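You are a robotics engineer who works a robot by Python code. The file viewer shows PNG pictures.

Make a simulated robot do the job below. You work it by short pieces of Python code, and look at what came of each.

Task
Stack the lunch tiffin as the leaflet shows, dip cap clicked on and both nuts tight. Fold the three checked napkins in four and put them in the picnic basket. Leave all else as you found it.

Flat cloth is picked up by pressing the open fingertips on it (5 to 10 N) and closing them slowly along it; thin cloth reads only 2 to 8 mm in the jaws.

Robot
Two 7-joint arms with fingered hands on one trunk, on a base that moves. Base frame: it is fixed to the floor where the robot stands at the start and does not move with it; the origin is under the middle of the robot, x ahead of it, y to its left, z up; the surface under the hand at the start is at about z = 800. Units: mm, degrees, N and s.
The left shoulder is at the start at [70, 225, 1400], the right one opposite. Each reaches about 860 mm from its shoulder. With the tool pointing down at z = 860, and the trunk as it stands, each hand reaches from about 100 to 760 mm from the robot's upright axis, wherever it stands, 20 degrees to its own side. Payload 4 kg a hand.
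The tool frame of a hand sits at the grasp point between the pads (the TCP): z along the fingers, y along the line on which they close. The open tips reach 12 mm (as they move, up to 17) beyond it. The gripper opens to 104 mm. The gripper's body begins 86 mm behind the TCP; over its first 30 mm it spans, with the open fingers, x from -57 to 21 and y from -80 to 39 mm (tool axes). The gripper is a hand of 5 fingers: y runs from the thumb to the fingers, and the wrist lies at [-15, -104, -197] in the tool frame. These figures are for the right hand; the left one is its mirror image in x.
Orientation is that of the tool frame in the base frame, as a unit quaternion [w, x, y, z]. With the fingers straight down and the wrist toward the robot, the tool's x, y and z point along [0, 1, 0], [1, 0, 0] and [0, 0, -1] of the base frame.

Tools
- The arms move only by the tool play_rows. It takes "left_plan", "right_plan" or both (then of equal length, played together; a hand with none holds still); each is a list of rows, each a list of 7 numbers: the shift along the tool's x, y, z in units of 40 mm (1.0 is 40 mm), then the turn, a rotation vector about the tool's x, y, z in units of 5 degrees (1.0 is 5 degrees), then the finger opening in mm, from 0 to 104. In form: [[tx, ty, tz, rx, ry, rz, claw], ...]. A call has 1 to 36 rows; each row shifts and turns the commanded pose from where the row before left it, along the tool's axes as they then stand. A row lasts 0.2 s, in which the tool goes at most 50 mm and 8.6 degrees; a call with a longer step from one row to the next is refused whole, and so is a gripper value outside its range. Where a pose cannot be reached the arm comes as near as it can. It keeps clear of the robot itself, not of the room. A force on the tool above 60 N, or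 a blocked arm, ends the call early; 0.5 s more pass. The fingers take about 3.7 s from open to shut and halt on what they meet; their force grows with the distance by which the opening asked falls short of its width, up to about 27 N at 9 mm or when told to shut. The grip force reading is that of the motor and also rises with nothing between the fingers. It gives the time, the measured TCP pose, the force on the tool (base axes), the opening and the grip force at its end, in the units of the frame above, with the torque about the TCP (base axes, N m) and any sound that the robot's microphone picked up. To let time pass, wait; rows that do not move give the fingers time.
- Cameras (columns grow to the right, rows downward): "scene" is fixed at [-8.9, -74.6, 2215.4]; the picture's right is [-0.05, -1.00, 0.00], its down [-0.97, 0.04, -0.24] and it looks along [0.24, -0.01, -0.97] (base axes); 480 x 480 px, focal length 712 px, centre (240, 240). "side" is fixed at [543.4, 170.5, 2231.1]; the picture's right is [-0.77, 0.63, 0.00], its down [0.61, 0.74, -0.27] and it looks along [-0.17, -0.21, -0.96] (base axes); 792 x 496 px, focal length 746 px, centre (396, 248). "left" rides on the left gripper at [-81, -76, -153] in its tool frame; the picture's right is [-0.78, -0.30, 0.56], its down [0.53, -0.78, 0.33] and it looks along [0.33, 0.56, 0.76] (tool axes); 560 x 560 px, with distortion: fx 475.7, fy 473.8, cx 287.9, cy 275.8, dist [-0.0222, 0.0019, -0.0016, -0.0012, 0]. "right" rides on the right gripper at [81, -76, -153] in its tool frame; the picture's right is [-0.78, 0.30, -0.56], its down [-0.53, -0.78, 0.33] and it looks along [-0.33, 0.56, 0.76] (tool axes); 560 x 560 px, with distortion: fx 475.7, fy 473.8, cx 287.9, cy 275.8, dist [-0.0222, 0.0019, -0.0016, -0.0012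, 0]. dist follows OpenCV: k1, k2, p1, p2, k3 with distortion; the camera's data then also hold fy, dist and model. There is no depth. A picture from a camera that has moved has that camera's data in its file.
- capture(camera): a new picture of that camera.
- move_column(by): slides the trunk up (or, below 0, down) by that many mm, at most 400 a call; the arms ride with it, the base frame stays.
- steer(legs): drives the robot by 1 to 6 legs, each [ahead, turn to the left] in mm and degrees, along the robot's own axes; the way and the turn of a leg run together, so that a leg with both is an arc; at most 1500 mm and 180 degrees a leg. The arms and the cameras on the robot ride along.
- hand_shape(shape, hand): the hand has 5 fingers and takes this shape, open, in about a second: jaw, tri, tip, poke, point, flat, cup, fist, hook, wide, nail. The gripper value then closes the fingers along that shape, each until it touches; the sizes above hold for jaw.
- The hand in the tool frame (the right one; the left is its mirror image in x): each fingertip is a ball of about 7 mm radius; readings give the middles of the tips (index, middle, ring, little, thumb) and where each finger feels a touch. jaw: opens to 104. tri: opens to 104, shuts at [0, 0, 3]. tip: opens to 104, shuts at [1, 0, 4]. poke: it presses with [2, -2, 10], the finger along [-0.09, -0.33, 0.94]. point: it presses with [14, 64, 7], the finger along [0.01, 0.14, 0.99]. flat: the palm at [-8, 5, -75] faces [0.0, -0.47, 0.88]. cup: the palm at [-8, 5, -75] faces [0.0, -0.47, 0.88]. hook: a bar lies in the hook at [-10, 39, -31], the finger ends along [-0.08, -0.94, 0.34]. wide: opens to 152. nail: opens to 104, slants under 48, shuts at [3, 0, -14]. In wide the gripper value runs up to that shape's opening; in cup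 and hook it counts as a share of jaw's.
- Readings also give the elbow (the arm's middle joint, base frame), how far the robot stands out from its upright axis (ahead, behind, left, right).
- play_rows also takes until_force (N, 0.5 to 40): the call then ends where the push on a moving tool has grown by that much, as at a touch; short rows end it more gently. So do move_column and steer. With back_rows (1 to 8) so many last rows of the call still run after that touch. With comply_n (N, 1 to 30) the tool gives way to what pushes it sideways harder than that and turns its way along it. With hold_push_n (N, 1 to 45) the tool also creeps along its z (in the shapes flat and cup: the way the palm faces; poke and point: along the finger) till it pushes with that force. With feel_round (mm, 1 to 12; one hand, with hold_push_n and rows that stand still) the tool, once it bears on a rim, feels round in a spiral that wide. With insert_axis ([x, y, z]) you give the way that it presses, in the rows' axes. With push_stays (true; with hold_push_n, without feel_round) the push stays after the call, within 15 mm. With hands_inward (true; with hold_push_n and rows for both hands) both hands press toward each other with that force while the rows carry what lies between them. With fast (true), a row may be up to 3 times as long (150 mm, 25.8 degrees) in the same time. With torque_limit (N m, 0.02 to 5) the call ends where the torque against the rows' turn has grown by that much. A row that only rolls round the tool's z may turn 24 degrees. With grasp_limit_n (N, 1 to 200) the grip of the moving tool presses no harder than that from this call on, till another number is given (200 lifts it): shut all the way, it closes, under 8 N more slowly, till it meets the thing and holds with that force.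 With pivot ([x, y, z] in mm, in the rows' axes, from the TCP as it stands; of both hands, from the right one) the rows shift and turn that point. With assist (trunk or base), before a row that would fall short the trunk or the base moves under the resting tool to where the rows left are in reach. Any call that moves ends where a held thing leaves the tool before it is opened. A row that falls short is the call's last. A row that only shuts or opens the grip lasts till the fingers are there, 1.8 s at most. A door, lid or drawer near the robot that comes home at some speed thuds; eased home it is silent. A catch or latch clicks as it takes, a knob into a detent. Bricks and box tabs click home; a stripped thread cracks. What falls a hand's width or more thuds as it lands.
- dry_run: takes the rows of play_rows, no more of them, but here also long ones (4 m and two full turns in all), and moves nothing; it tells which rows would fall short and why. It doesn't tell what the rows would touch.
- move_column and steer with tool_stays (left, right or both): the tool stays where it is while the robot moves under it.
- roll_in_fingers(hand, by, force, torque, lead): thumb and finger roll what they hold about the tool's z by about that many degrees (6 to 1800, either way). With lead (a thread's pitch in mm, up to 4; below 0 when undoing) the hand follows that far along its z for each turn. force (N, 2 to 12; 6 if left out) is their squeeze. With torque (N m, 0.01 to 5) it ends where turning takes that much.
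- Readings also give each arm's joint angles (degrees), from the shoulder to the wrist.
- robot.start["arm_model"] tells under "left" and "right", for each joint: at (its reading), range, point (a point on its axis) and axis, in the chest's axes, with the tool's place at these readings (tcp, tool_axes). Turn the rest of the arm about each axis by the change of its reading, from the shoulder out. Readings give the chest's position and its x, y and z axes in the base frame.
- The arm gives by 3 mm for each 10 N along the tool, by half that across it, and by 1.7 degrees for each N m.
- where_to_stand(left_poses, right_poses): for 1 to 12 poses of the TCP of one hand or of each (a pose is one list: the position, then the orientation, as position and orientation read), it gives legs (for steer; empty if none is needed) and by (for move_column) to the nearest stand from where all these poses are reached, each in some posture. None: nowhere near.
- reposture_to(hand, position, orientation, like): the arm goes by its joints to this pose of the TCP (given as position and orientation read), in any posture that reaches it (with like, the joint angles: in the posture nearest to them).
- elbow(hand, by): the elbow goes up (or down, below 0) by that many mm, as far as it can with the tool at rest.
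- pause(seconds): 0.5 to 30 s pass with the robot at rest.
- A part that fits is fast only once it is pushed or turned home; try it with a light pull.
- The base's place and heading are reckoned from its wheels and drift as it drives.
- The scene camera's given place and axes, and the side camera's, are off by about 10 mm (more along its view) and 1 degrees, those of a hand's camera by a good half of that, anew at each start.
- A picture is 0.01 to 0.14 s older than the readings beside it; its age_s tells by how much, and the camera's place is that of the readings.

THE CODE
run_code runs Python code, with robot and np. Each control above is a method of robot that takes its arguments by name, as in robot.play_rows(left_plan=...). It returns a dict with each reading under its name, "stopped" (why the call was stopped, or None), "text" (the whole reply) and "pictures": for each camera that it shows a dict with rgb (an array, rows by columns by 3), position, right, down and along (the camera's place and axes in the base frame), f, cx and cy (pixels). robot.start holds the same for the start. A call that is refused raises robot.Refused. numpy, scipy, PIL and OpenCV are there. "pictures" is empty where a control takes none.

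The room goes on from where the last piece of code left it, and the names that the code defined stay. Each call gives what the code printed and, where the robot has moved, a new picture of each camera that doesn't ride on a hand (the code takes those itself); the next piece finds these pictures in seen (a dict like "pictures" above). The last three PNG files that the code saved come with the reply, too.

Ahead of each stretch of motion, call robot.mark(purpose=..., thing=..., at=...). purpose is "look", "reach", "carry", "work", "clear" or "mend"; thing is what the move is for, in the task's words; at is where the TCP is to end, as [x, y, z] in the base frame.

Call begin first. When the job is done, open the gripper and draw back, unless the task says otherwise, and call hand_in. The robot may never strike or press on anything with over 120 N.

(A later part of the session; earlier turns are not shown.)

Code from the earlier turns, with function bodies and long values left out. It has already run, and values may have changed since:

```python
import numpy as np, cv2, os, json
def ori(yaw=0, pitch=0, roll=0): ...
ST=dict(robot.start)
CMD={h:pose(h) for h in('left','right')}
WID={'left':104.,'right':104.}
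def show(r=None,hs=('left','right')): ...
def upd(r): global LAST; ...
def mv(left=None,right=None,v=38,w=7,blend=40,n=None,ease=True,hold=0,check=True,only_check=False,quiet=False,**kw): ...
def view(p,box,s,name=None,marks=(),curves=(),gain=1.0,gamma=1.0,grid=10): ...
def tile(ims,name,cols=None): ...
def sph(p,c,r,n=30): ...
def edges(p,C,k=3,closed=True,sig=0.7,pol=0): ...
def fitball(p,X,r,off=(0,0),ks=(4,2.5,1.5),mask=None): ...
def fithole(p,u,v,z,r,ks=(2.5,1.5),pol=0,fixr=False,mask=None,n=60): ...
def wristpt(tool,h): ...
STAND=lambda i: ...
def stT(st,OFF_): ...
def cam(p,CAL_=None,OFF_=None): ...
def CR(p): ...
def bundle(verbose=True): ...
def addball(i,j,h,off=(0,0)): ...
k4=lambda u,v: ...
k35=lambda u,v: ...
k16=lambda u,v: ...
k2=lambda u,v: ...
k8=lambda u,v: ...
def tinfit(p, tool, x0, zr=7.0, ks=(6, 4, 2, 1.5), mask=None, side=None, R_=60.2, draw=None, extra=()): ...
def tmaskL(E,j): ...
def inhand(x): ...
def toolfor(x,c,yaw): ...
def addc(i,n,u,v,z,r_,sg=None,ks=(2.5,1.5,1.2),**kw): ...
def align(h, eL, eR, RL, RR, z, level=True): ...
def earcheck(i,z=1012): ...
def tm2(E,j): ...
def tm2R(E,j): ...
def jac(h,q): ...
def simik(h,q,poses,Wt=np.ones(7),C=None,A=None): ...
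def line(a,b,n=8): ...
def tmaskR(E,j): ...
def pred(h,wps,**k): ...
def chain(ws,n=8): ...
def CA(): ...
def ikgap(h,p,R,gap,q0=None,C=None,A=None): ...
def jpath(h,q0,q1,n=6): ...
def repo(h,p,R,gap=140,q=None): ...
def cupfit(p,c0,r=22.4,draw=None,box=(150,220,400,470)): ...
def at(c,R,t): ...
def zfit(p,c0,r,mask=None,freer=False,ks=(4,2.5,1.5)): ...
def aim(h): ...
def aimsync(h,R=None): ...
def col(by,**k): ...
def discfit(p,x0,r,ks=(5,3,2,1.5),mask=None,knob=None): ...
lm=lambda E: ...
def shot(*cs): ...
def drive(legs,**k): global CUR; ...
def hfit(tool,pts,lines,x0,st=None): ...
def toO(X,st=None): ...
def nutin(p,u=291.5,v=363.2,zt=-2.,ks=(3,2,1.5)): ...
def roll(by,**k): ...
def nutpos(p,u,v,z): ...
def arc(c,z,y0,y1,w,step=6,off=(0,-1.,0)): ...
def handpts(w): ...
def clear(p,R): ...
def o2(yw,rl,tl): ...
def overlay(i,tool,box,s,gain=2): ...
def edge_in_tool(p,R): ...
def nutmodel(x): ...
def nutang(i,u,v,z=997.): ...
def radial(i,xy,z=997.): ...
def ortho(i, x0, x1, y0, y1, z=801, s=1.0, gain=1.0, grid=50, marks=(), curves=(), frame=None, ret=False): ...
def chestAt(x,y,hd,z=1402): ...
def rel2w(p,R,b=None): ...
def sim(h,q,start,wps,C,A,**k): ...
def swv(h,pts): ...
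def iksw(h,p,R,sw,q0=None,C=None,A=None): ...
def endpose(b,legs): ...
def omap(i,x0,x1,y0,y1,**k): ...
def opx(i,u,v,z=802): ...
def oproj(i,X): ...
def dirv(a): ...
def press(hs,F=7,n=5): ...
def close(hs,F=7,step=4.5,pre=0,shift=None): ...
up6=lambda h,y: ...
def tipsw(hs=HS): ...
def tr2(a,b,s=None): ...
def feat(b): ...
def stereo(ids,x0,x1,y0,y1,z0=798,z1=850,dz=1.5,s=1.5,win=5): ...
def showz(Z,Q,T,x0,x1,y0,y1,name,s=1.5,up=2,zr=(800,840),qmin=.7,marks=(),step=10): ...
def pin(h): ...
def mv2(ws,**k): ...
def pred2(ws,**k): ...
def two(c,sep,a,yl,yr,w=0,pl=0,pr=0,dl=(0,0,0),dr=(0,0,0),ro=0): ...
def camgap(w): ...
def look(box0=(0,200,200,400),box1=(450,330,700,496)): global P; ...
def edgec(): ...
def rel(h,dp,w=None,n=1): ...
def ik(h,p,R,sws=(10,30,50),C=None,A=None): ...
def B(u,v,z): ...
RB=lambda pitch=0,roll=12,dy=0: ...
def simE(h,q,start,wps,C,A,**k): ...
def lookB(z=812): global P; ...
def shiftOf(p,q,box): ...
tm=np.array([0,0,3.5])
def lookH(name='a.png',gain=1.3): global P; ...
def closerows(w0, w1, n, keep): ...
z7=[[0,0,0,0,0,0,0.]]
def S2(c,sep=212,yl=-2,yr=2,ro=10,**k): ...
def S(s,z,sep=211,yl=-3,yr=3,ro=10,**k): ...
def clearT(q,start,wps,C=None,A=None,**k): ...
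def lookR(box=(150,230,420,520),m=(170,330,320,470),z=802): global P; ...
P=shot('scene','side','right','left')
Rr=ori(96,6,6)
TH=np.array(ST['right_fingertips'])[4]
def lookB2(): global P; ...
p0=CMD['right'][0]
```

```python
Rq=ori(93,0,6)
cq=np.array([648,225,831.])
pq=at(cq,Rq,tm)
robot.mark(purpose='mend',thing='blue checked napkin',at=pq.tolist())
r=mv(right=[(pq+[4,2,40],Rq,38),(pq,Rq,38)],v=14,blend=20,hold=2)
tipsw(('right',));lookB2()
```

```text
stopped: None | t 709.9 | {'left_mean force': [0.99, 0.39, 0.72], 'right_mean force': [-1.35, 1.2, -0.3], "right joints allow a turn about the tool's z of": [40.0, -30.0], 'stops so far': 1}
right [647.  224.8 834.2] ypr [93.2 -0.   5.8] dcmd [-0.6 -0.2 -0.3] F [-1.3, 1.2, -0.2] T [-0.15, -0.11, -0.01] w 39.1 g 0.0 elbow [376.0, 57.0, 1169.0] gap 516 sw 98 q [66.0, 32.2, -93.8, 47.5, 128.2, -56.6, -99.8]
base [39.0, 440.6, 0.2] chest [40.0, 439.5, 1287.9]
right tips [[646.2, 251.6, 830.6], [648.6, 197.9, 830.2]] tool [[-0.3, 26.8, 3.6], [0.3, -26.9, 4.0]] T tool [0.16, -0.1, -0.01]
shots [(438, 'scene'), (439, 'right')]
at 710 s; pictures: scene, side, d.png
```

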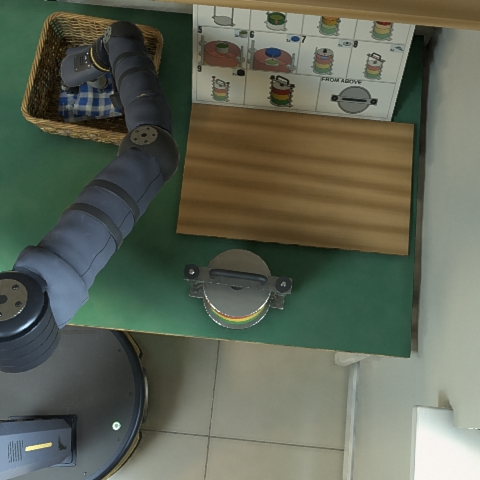

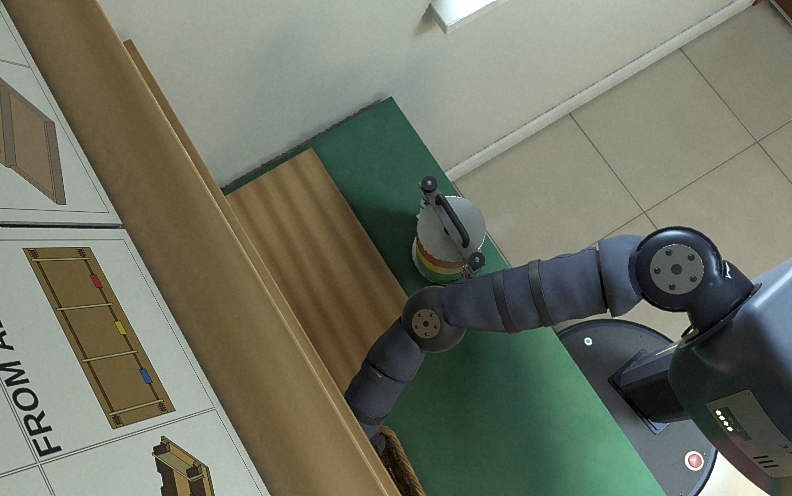

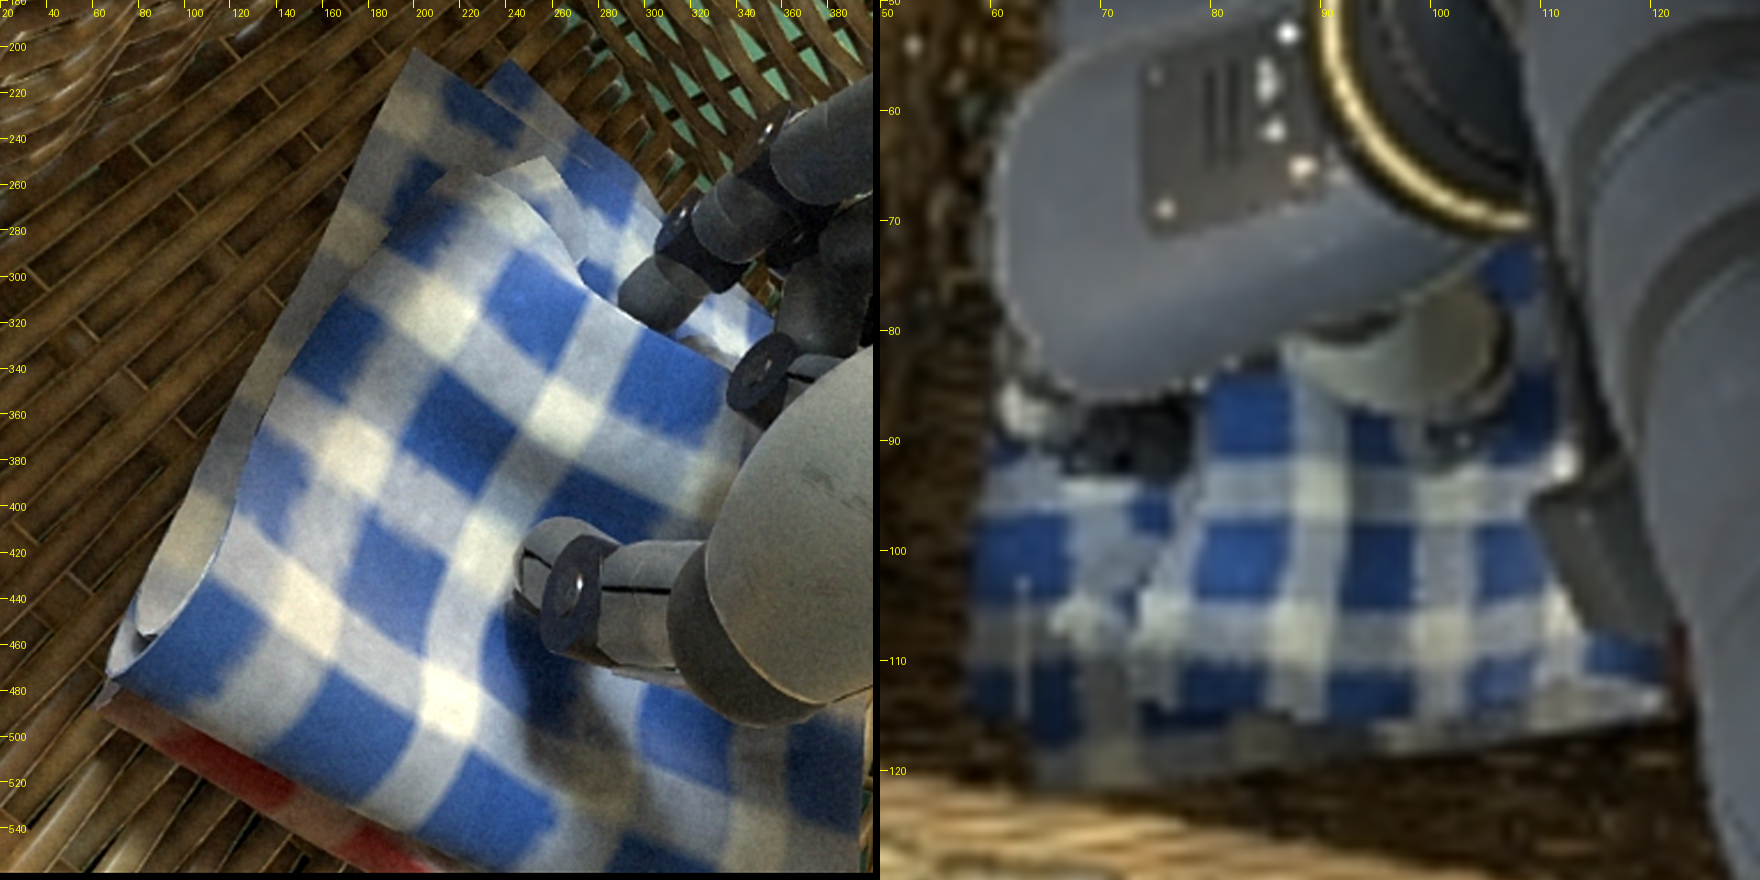

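```python
r=upd(robot.play_rows(right_plan=closerows(38,10,7,0.5)+z7*3,grasp_limit_n=7));WID['right']=0
show(r,('right',));tipsw(('right',));aimsync('right',Rq)
p0=CMD['right'][0]
Rq2=ori(93,10,6)
robot.mark(purpose='mend',thing='blue checked napkin',at=[643,262,843])
r=mv(right=[(p0+[-1,5,9],Rq,0),(np.array([643,262,843.]),Rq2,0)],v=6,blend=5,hold=2)
tipsw(('right',));lookB2()
```

```text
stopped: None | t 713.1 | {'left_mean force': [0.95, 0.4, 0.73], 'right_mean force': [-0.38, 0.32, -1.44], "right joints allow a turn about the tool's z of": [40.0, -30.0], 'stops so far': 1}
right [647.2 231.5 833.8] ypr [93.2 -0.   5.8] dcmd [-0.4  6.5 -0.7] F [-0.4, 0.4, -1.4] T [0.13, -0.18, -0.04] w 8.7 g 6.6 elbow [377.0, 59.0, 1168.0] gap 518 sw 97 q [66.0, 31.7, -93.8, 47.9, 127.8, -56.1, -99.0]
base [39.0, 440.6, 0.2] chest [40.1, 439.6, 1287.9]
right tips [[646.1, 238.0, 830.3], [646.6, 223.4, 831.3]] tool [[1.1, 6.6, 3.4], [1.3, -8.1, 2.4]] T tool [-0.11, -0.19, 0.05]
stopped: None | t 715.3 | {'left_mean force': [0.37, 0.46, 1.2], 'right_mean force': [1.28, 0.61, -2.27], "right joints allow a turn about the tool's z of": [70.0, -20.0], 'stops so far': 1}
right [643.  262.  842.8] ypr [92.9 10.2  6. ] dcmd [ 0.   0.  -0.2] F [1.2, 0.6, -2.3] T [0.08, 0.22, 0.04] w 7.2 g 6.9 elbow [372.0, 65.0, 1151.0] gap 523 sw 92 q [62.1, 30.6, -86.8, 45.3, 133.8, -60.1, -105.3]
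base [39.0, 440.6, 0.2] chest [40.1, 439.6, 1287.9]
right tips [[640.7, 270.9, 840.9], [642.5, 254.4, 838.9]] tool [[2.0, 8.6, 3.3], [1.3, -8.1, 2.4]] T tool [-0.09, 0.22, 0.01]
shots [(440, 'scene'), (441, 'right')]
at 715 s; pictures: scene, side, d.png
```

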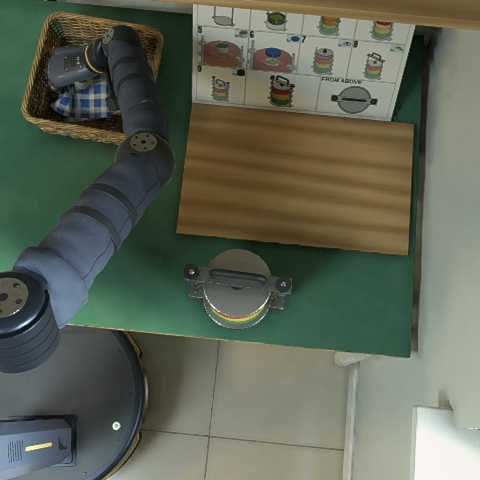

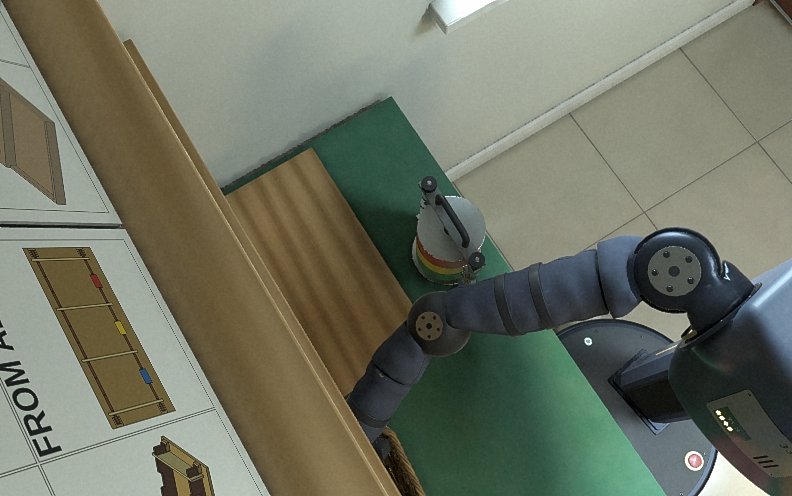

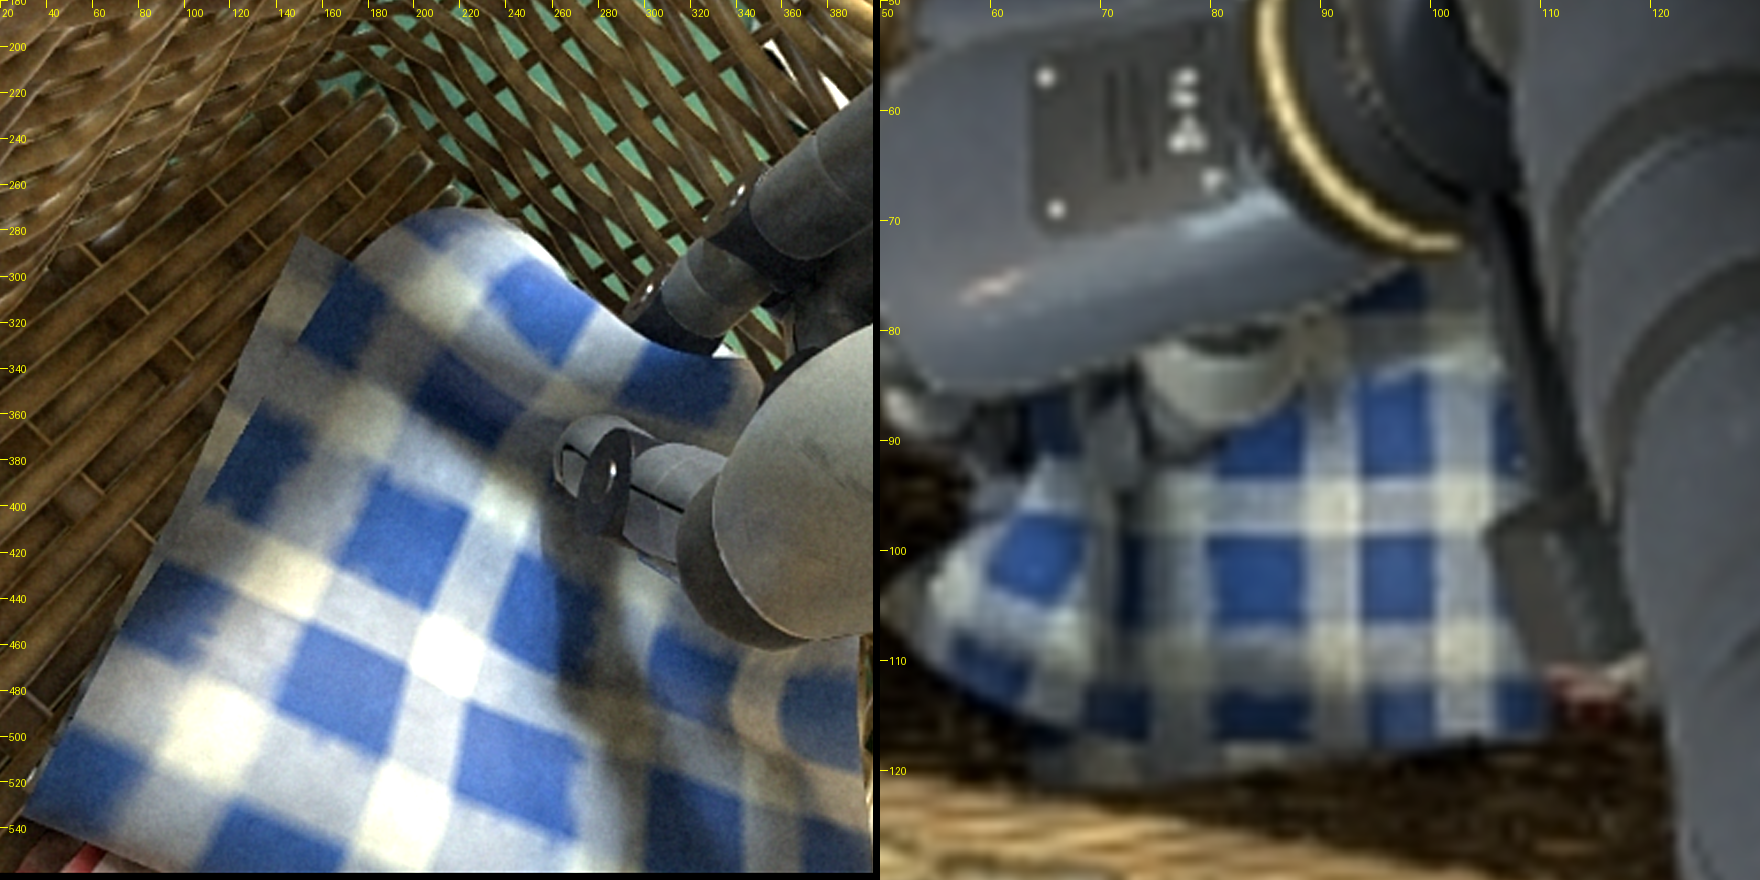

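```python
Rq3=ori(94,6,6)
def THw(w): return np.array([0,-(w/2+7.5),3.])
robot.mark(purpose='mend',thing='blue checked napkin',at=[644,243,833])
r=mv(right=[(at([644,252,827.5],Rq3,THw(0)),Rq3,0)],v=5)
tp,tR=CMD['right']
rows=[];prev=tp.copy()
for w in (12,14,18,22,26,30,34,38,38):
    p=at([644+w*0.07,252-w*0.92,827.5-w*0.04],Rq3,THw(w)) if w>12 else at([644.3,248,827.3],Rq3,THw(6))
    v=Rq3.T@(p-prev)/40;prev=p;rows.append([*map(float,v),0,0,0,float(w)])
r=upd(robot.play_rows(right_plan=rows+[[0,0,0,0,0,0,38.]],grasp_limit_n=200));WID['right']=38;CMD['right']=(prev,Rq3)
show(r,('right',));tipsw(('right',));lookB2()
```

```text
stopped: None | t 716.6 | {"right joints allow a turn about the tool's z of": [50.0, -20.0], 'stops so far': 1}
right [642.8 258.8 831.3] ypr [93.7  6.1  6.1] dcmd [-0.3 -0.3  0.1] F [1.0, 0.5, -2.2] T [0.06, 0.26, 0.18] w 7.2 g 7.0 elbow [376.0, 69.0, 1156.0] gap 528 sw 95 q [63.4, 29.8, -90.7, 45.4, 132.5, -57.8, -104.0]
base [39.0, 440.6, 0.2] chest [40.0, 439.6, 1288.5]
stopped: None | t 718.6 | {'left_mean force': [0.48, 0.92, 1.04], 'right_mean force': [0.78, 1.17, -1.84], "right joints allow a turn about the tool's z of": [60.0, -20.0], 'stops so far': 1}
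right [643.8 242.6 831.1] ypr [93.7  6.1  6.1] dcmd [-0.4 -0.4 -0.6] F [0.8, 1.1, -1.8] T [0.0, 0.16, 0.09] w 37.8 g 0.1 elbow [374.0, 66.0, 1155.0] gap 524 sw 94 q [63.0, 30.4, -89.6, 43.5, 132.5, -59.7, -105.8]
base [39.0, 440.6, 0.2] chest [40.1, 439.6, 1288.5]
right tips [[642.9, 268.8, 830.1], [645.9, 217.3, 824.9]] tool [[-0.7, 25.9, 3.9], [0.2, -25.9, 3.5]] T tool [-0.02, 0.17, -0.07]
shots [(442, 'scene'), (443, 'right')]
at 719 s; pictures: scene, side, d.png
```

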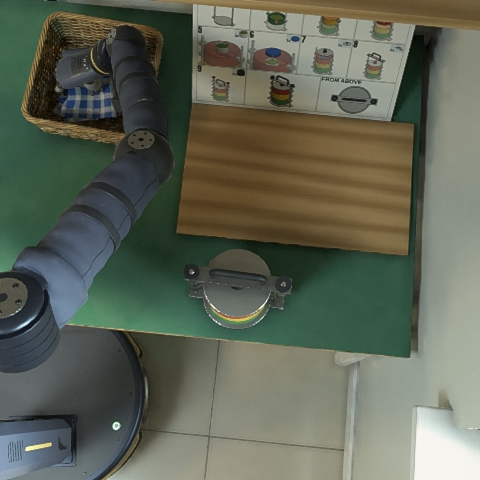

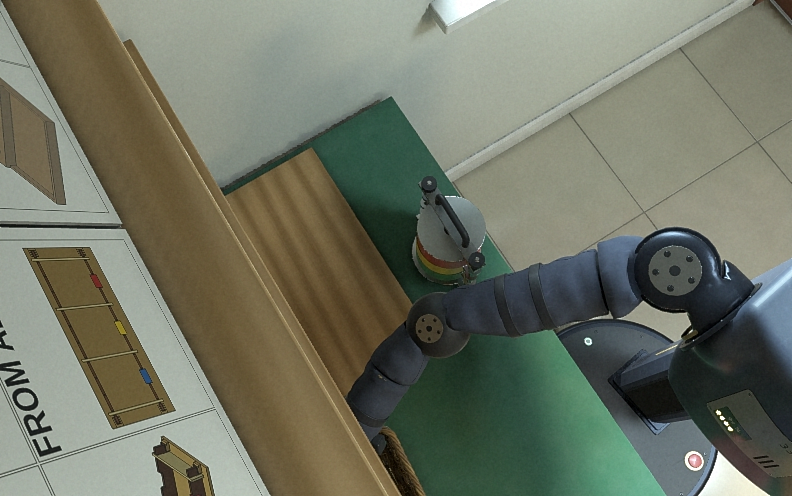

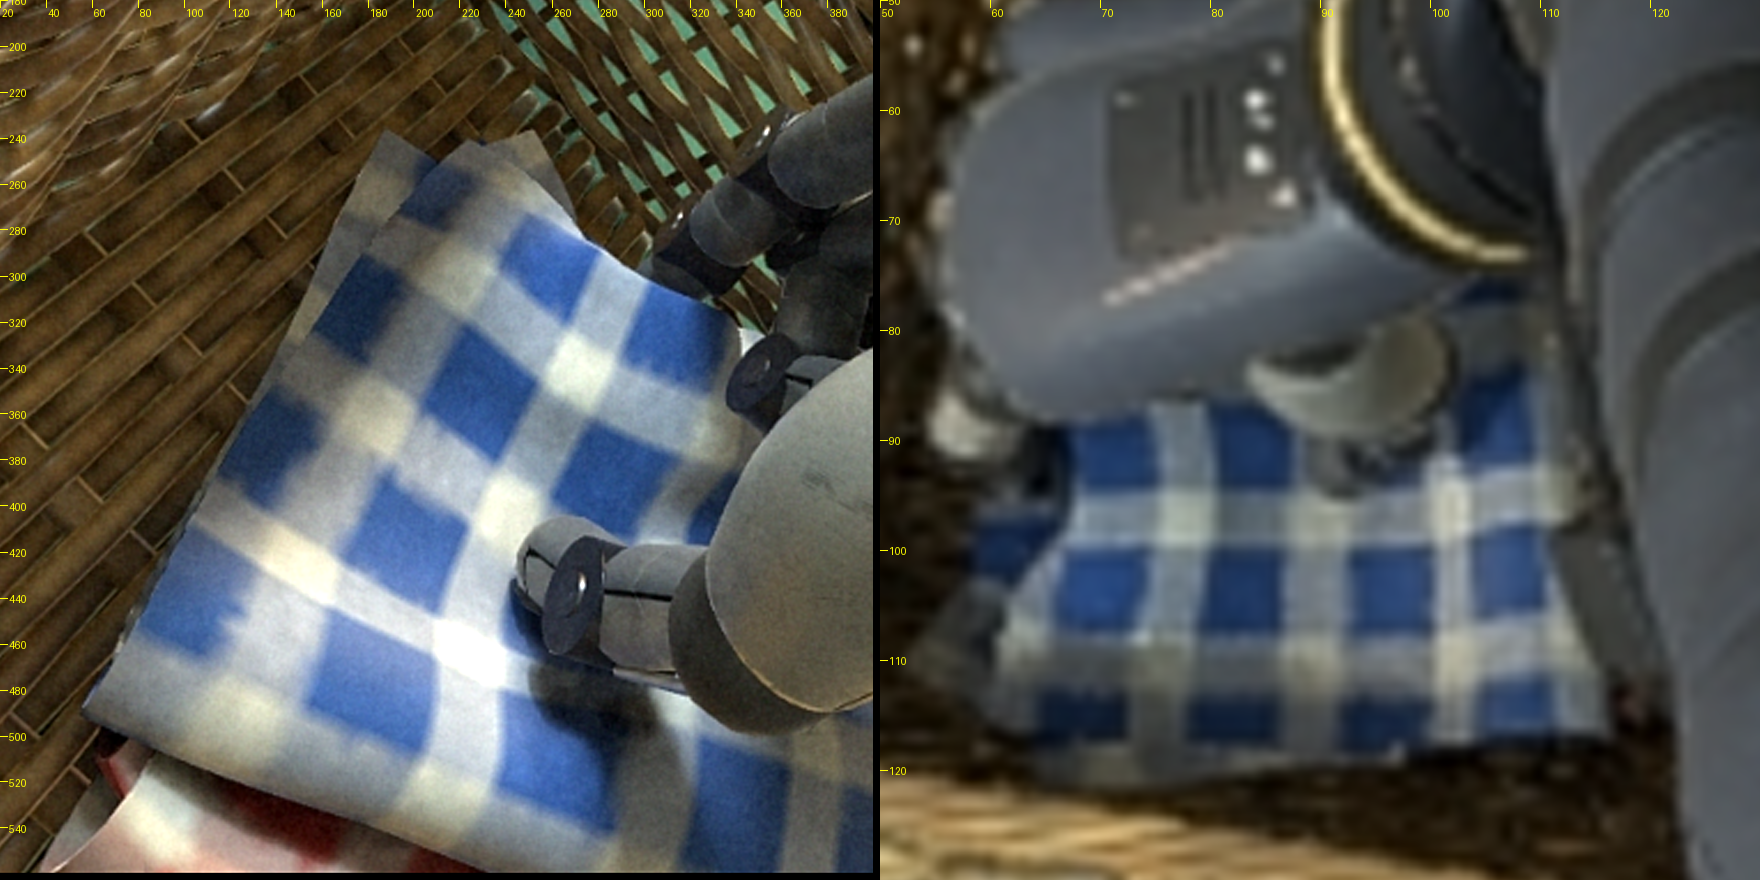

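```python
p0=CMD['right'][0]
robot.mark(purpose='clear',thing='blue checked napkin',at=[675,290,950])
r=mv(right=[(p0+[0,4,40],Rq3,38),(np.array([660,262,925.]),ori(85,3,8),38),(np.array([675,290,955.]),ori(70,0,6),38)],v=16,blend=20,hold=2)
lookB(824)
tile([view(P[1],(0,0,560,560),1.6,grid=20,gain=1.4),view(P[0],(50,50,130,130),11,grid=10,gain=1.3)],'d.png')
```

```text
stopped: None | t 721.3 | {'left_mean force': [0.83, 1.2, 0.65], 'right_mean force': [-0.67, 0.43, -2.09], "right joints allow a turn about the tool's z of": [10.0, -60.0], 'stops so far': 1}
right [674.8 289.8 954.2] ypr [70.2  0.   6. ] dcmd [-0.2 -0.2 -0.8] F [-0.8, 0.4, -2.2] T [0.05, -0.19, -0.12] w 38.0 g 0.1 elbow [387.0, 36.0, 1256.0] gap 496 sw 103 q [84.4, 36.3, -105.9, 72.2, 116.6, -38.4, -51.1]
base [39.0, 440.6, 0.2] chest [40.0, 439.6, 1288.4]
shots [(444, 'scene'), (445, 'right')]
at 721 s; pictures: scene, side, a.png, b.png, d.png
```

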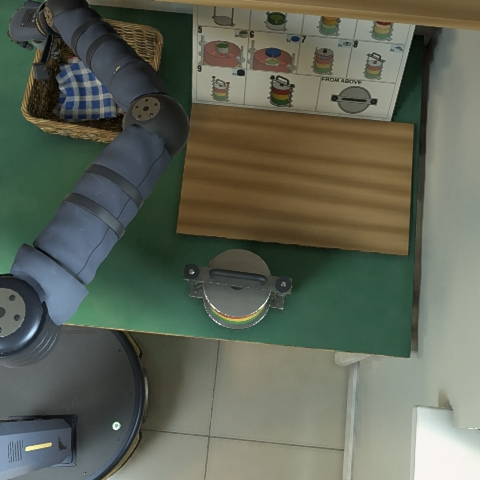

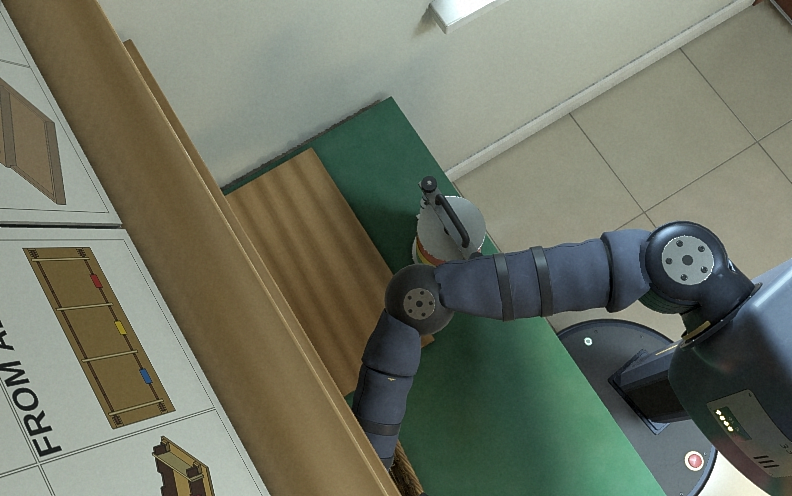

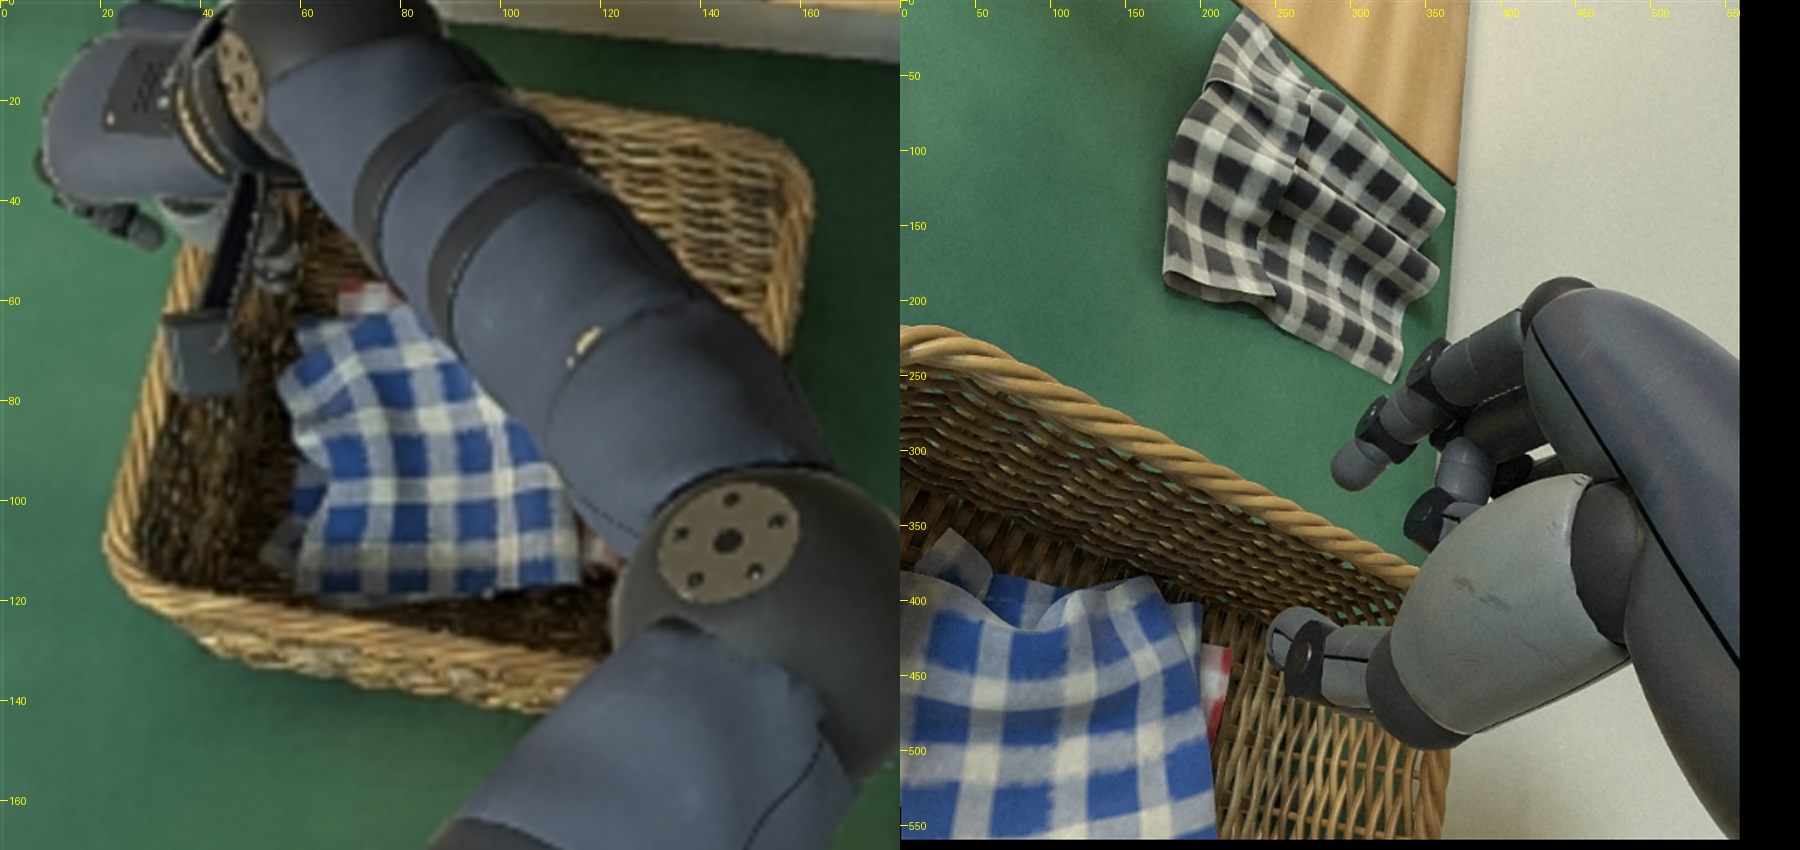

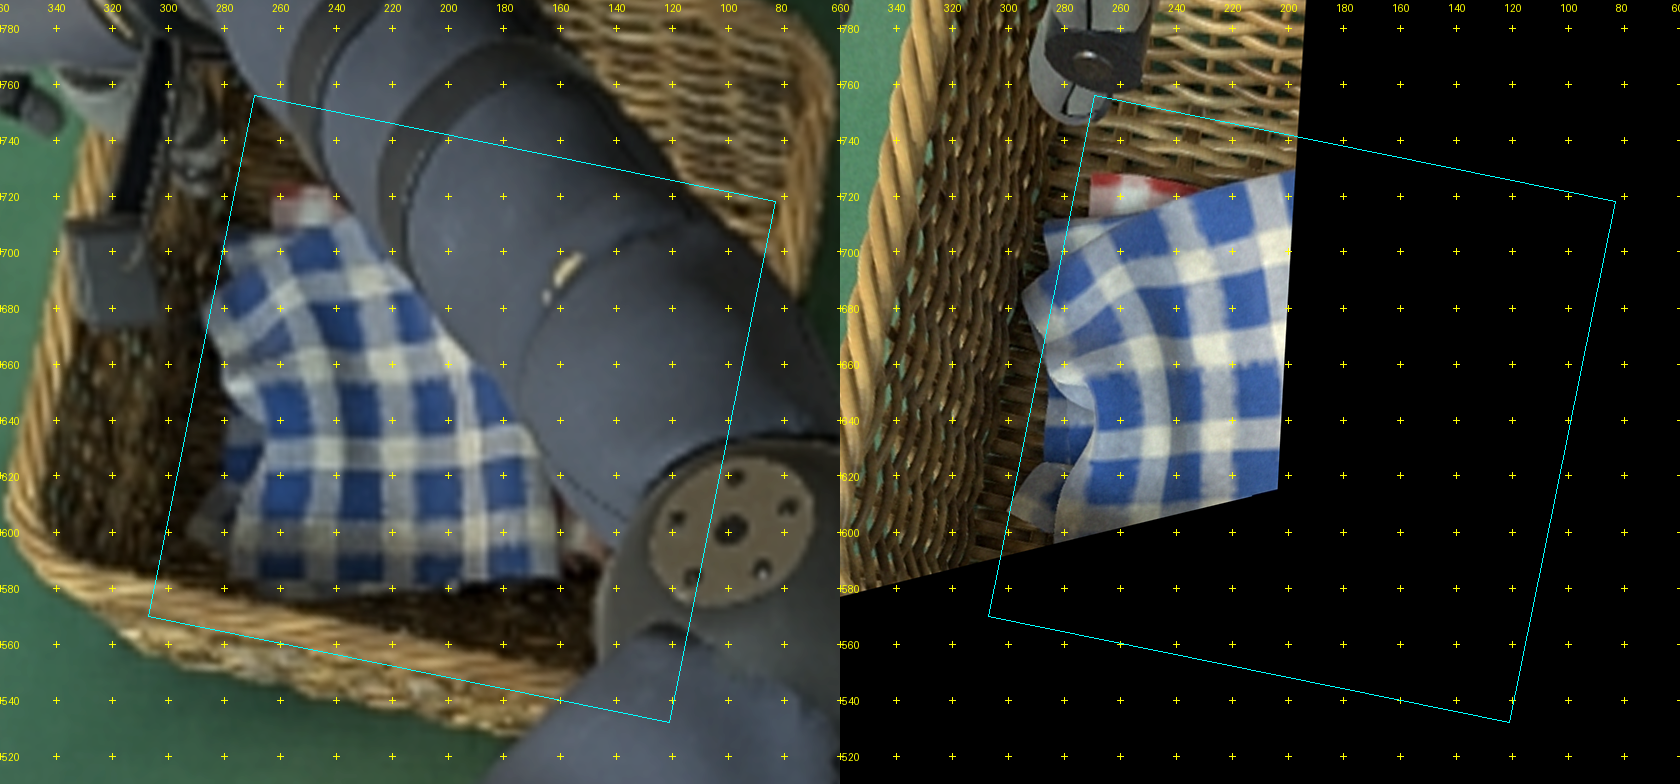

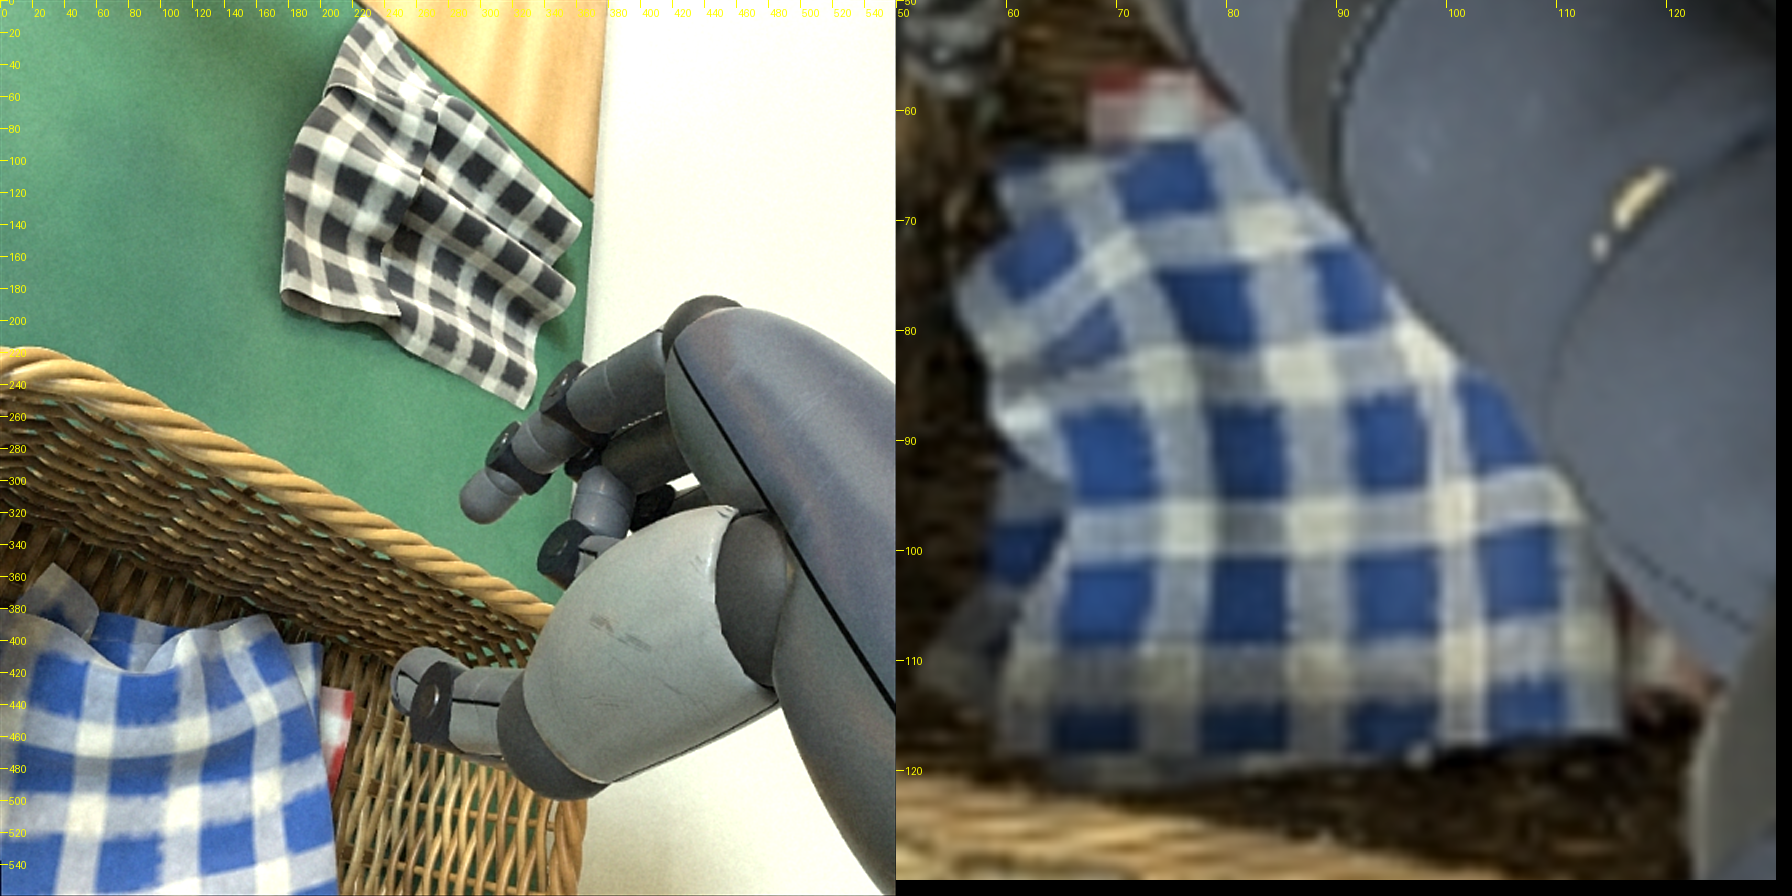

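```python
pl_=shot('left');pl_=pl_[0] if isinstance(pl_,list) else pl_
tile([view(pl_,(120,0,520,330),2.4,grid=20,gain=1.3),view(P[1],(150,0,400,280),3,grid=20,gain=1.2)],'a.png')
tile([omap(i,640,930,410,700,z=808,s=2.8,grid=20,gain=1.3) for i in (pl_['id'],445)],'b.png')
Z,Q,T=stereo([pl_['id'],445],650,920,420,690,z0=798,z1=850)
showz(Z,Q,T,650,920,420,690,'c.png',up=2,zr=(800,840),qmin=.6)
```

```text
shots [(446, 'left')]
at 721 s; pictures: a.png, b.png, c.png
```

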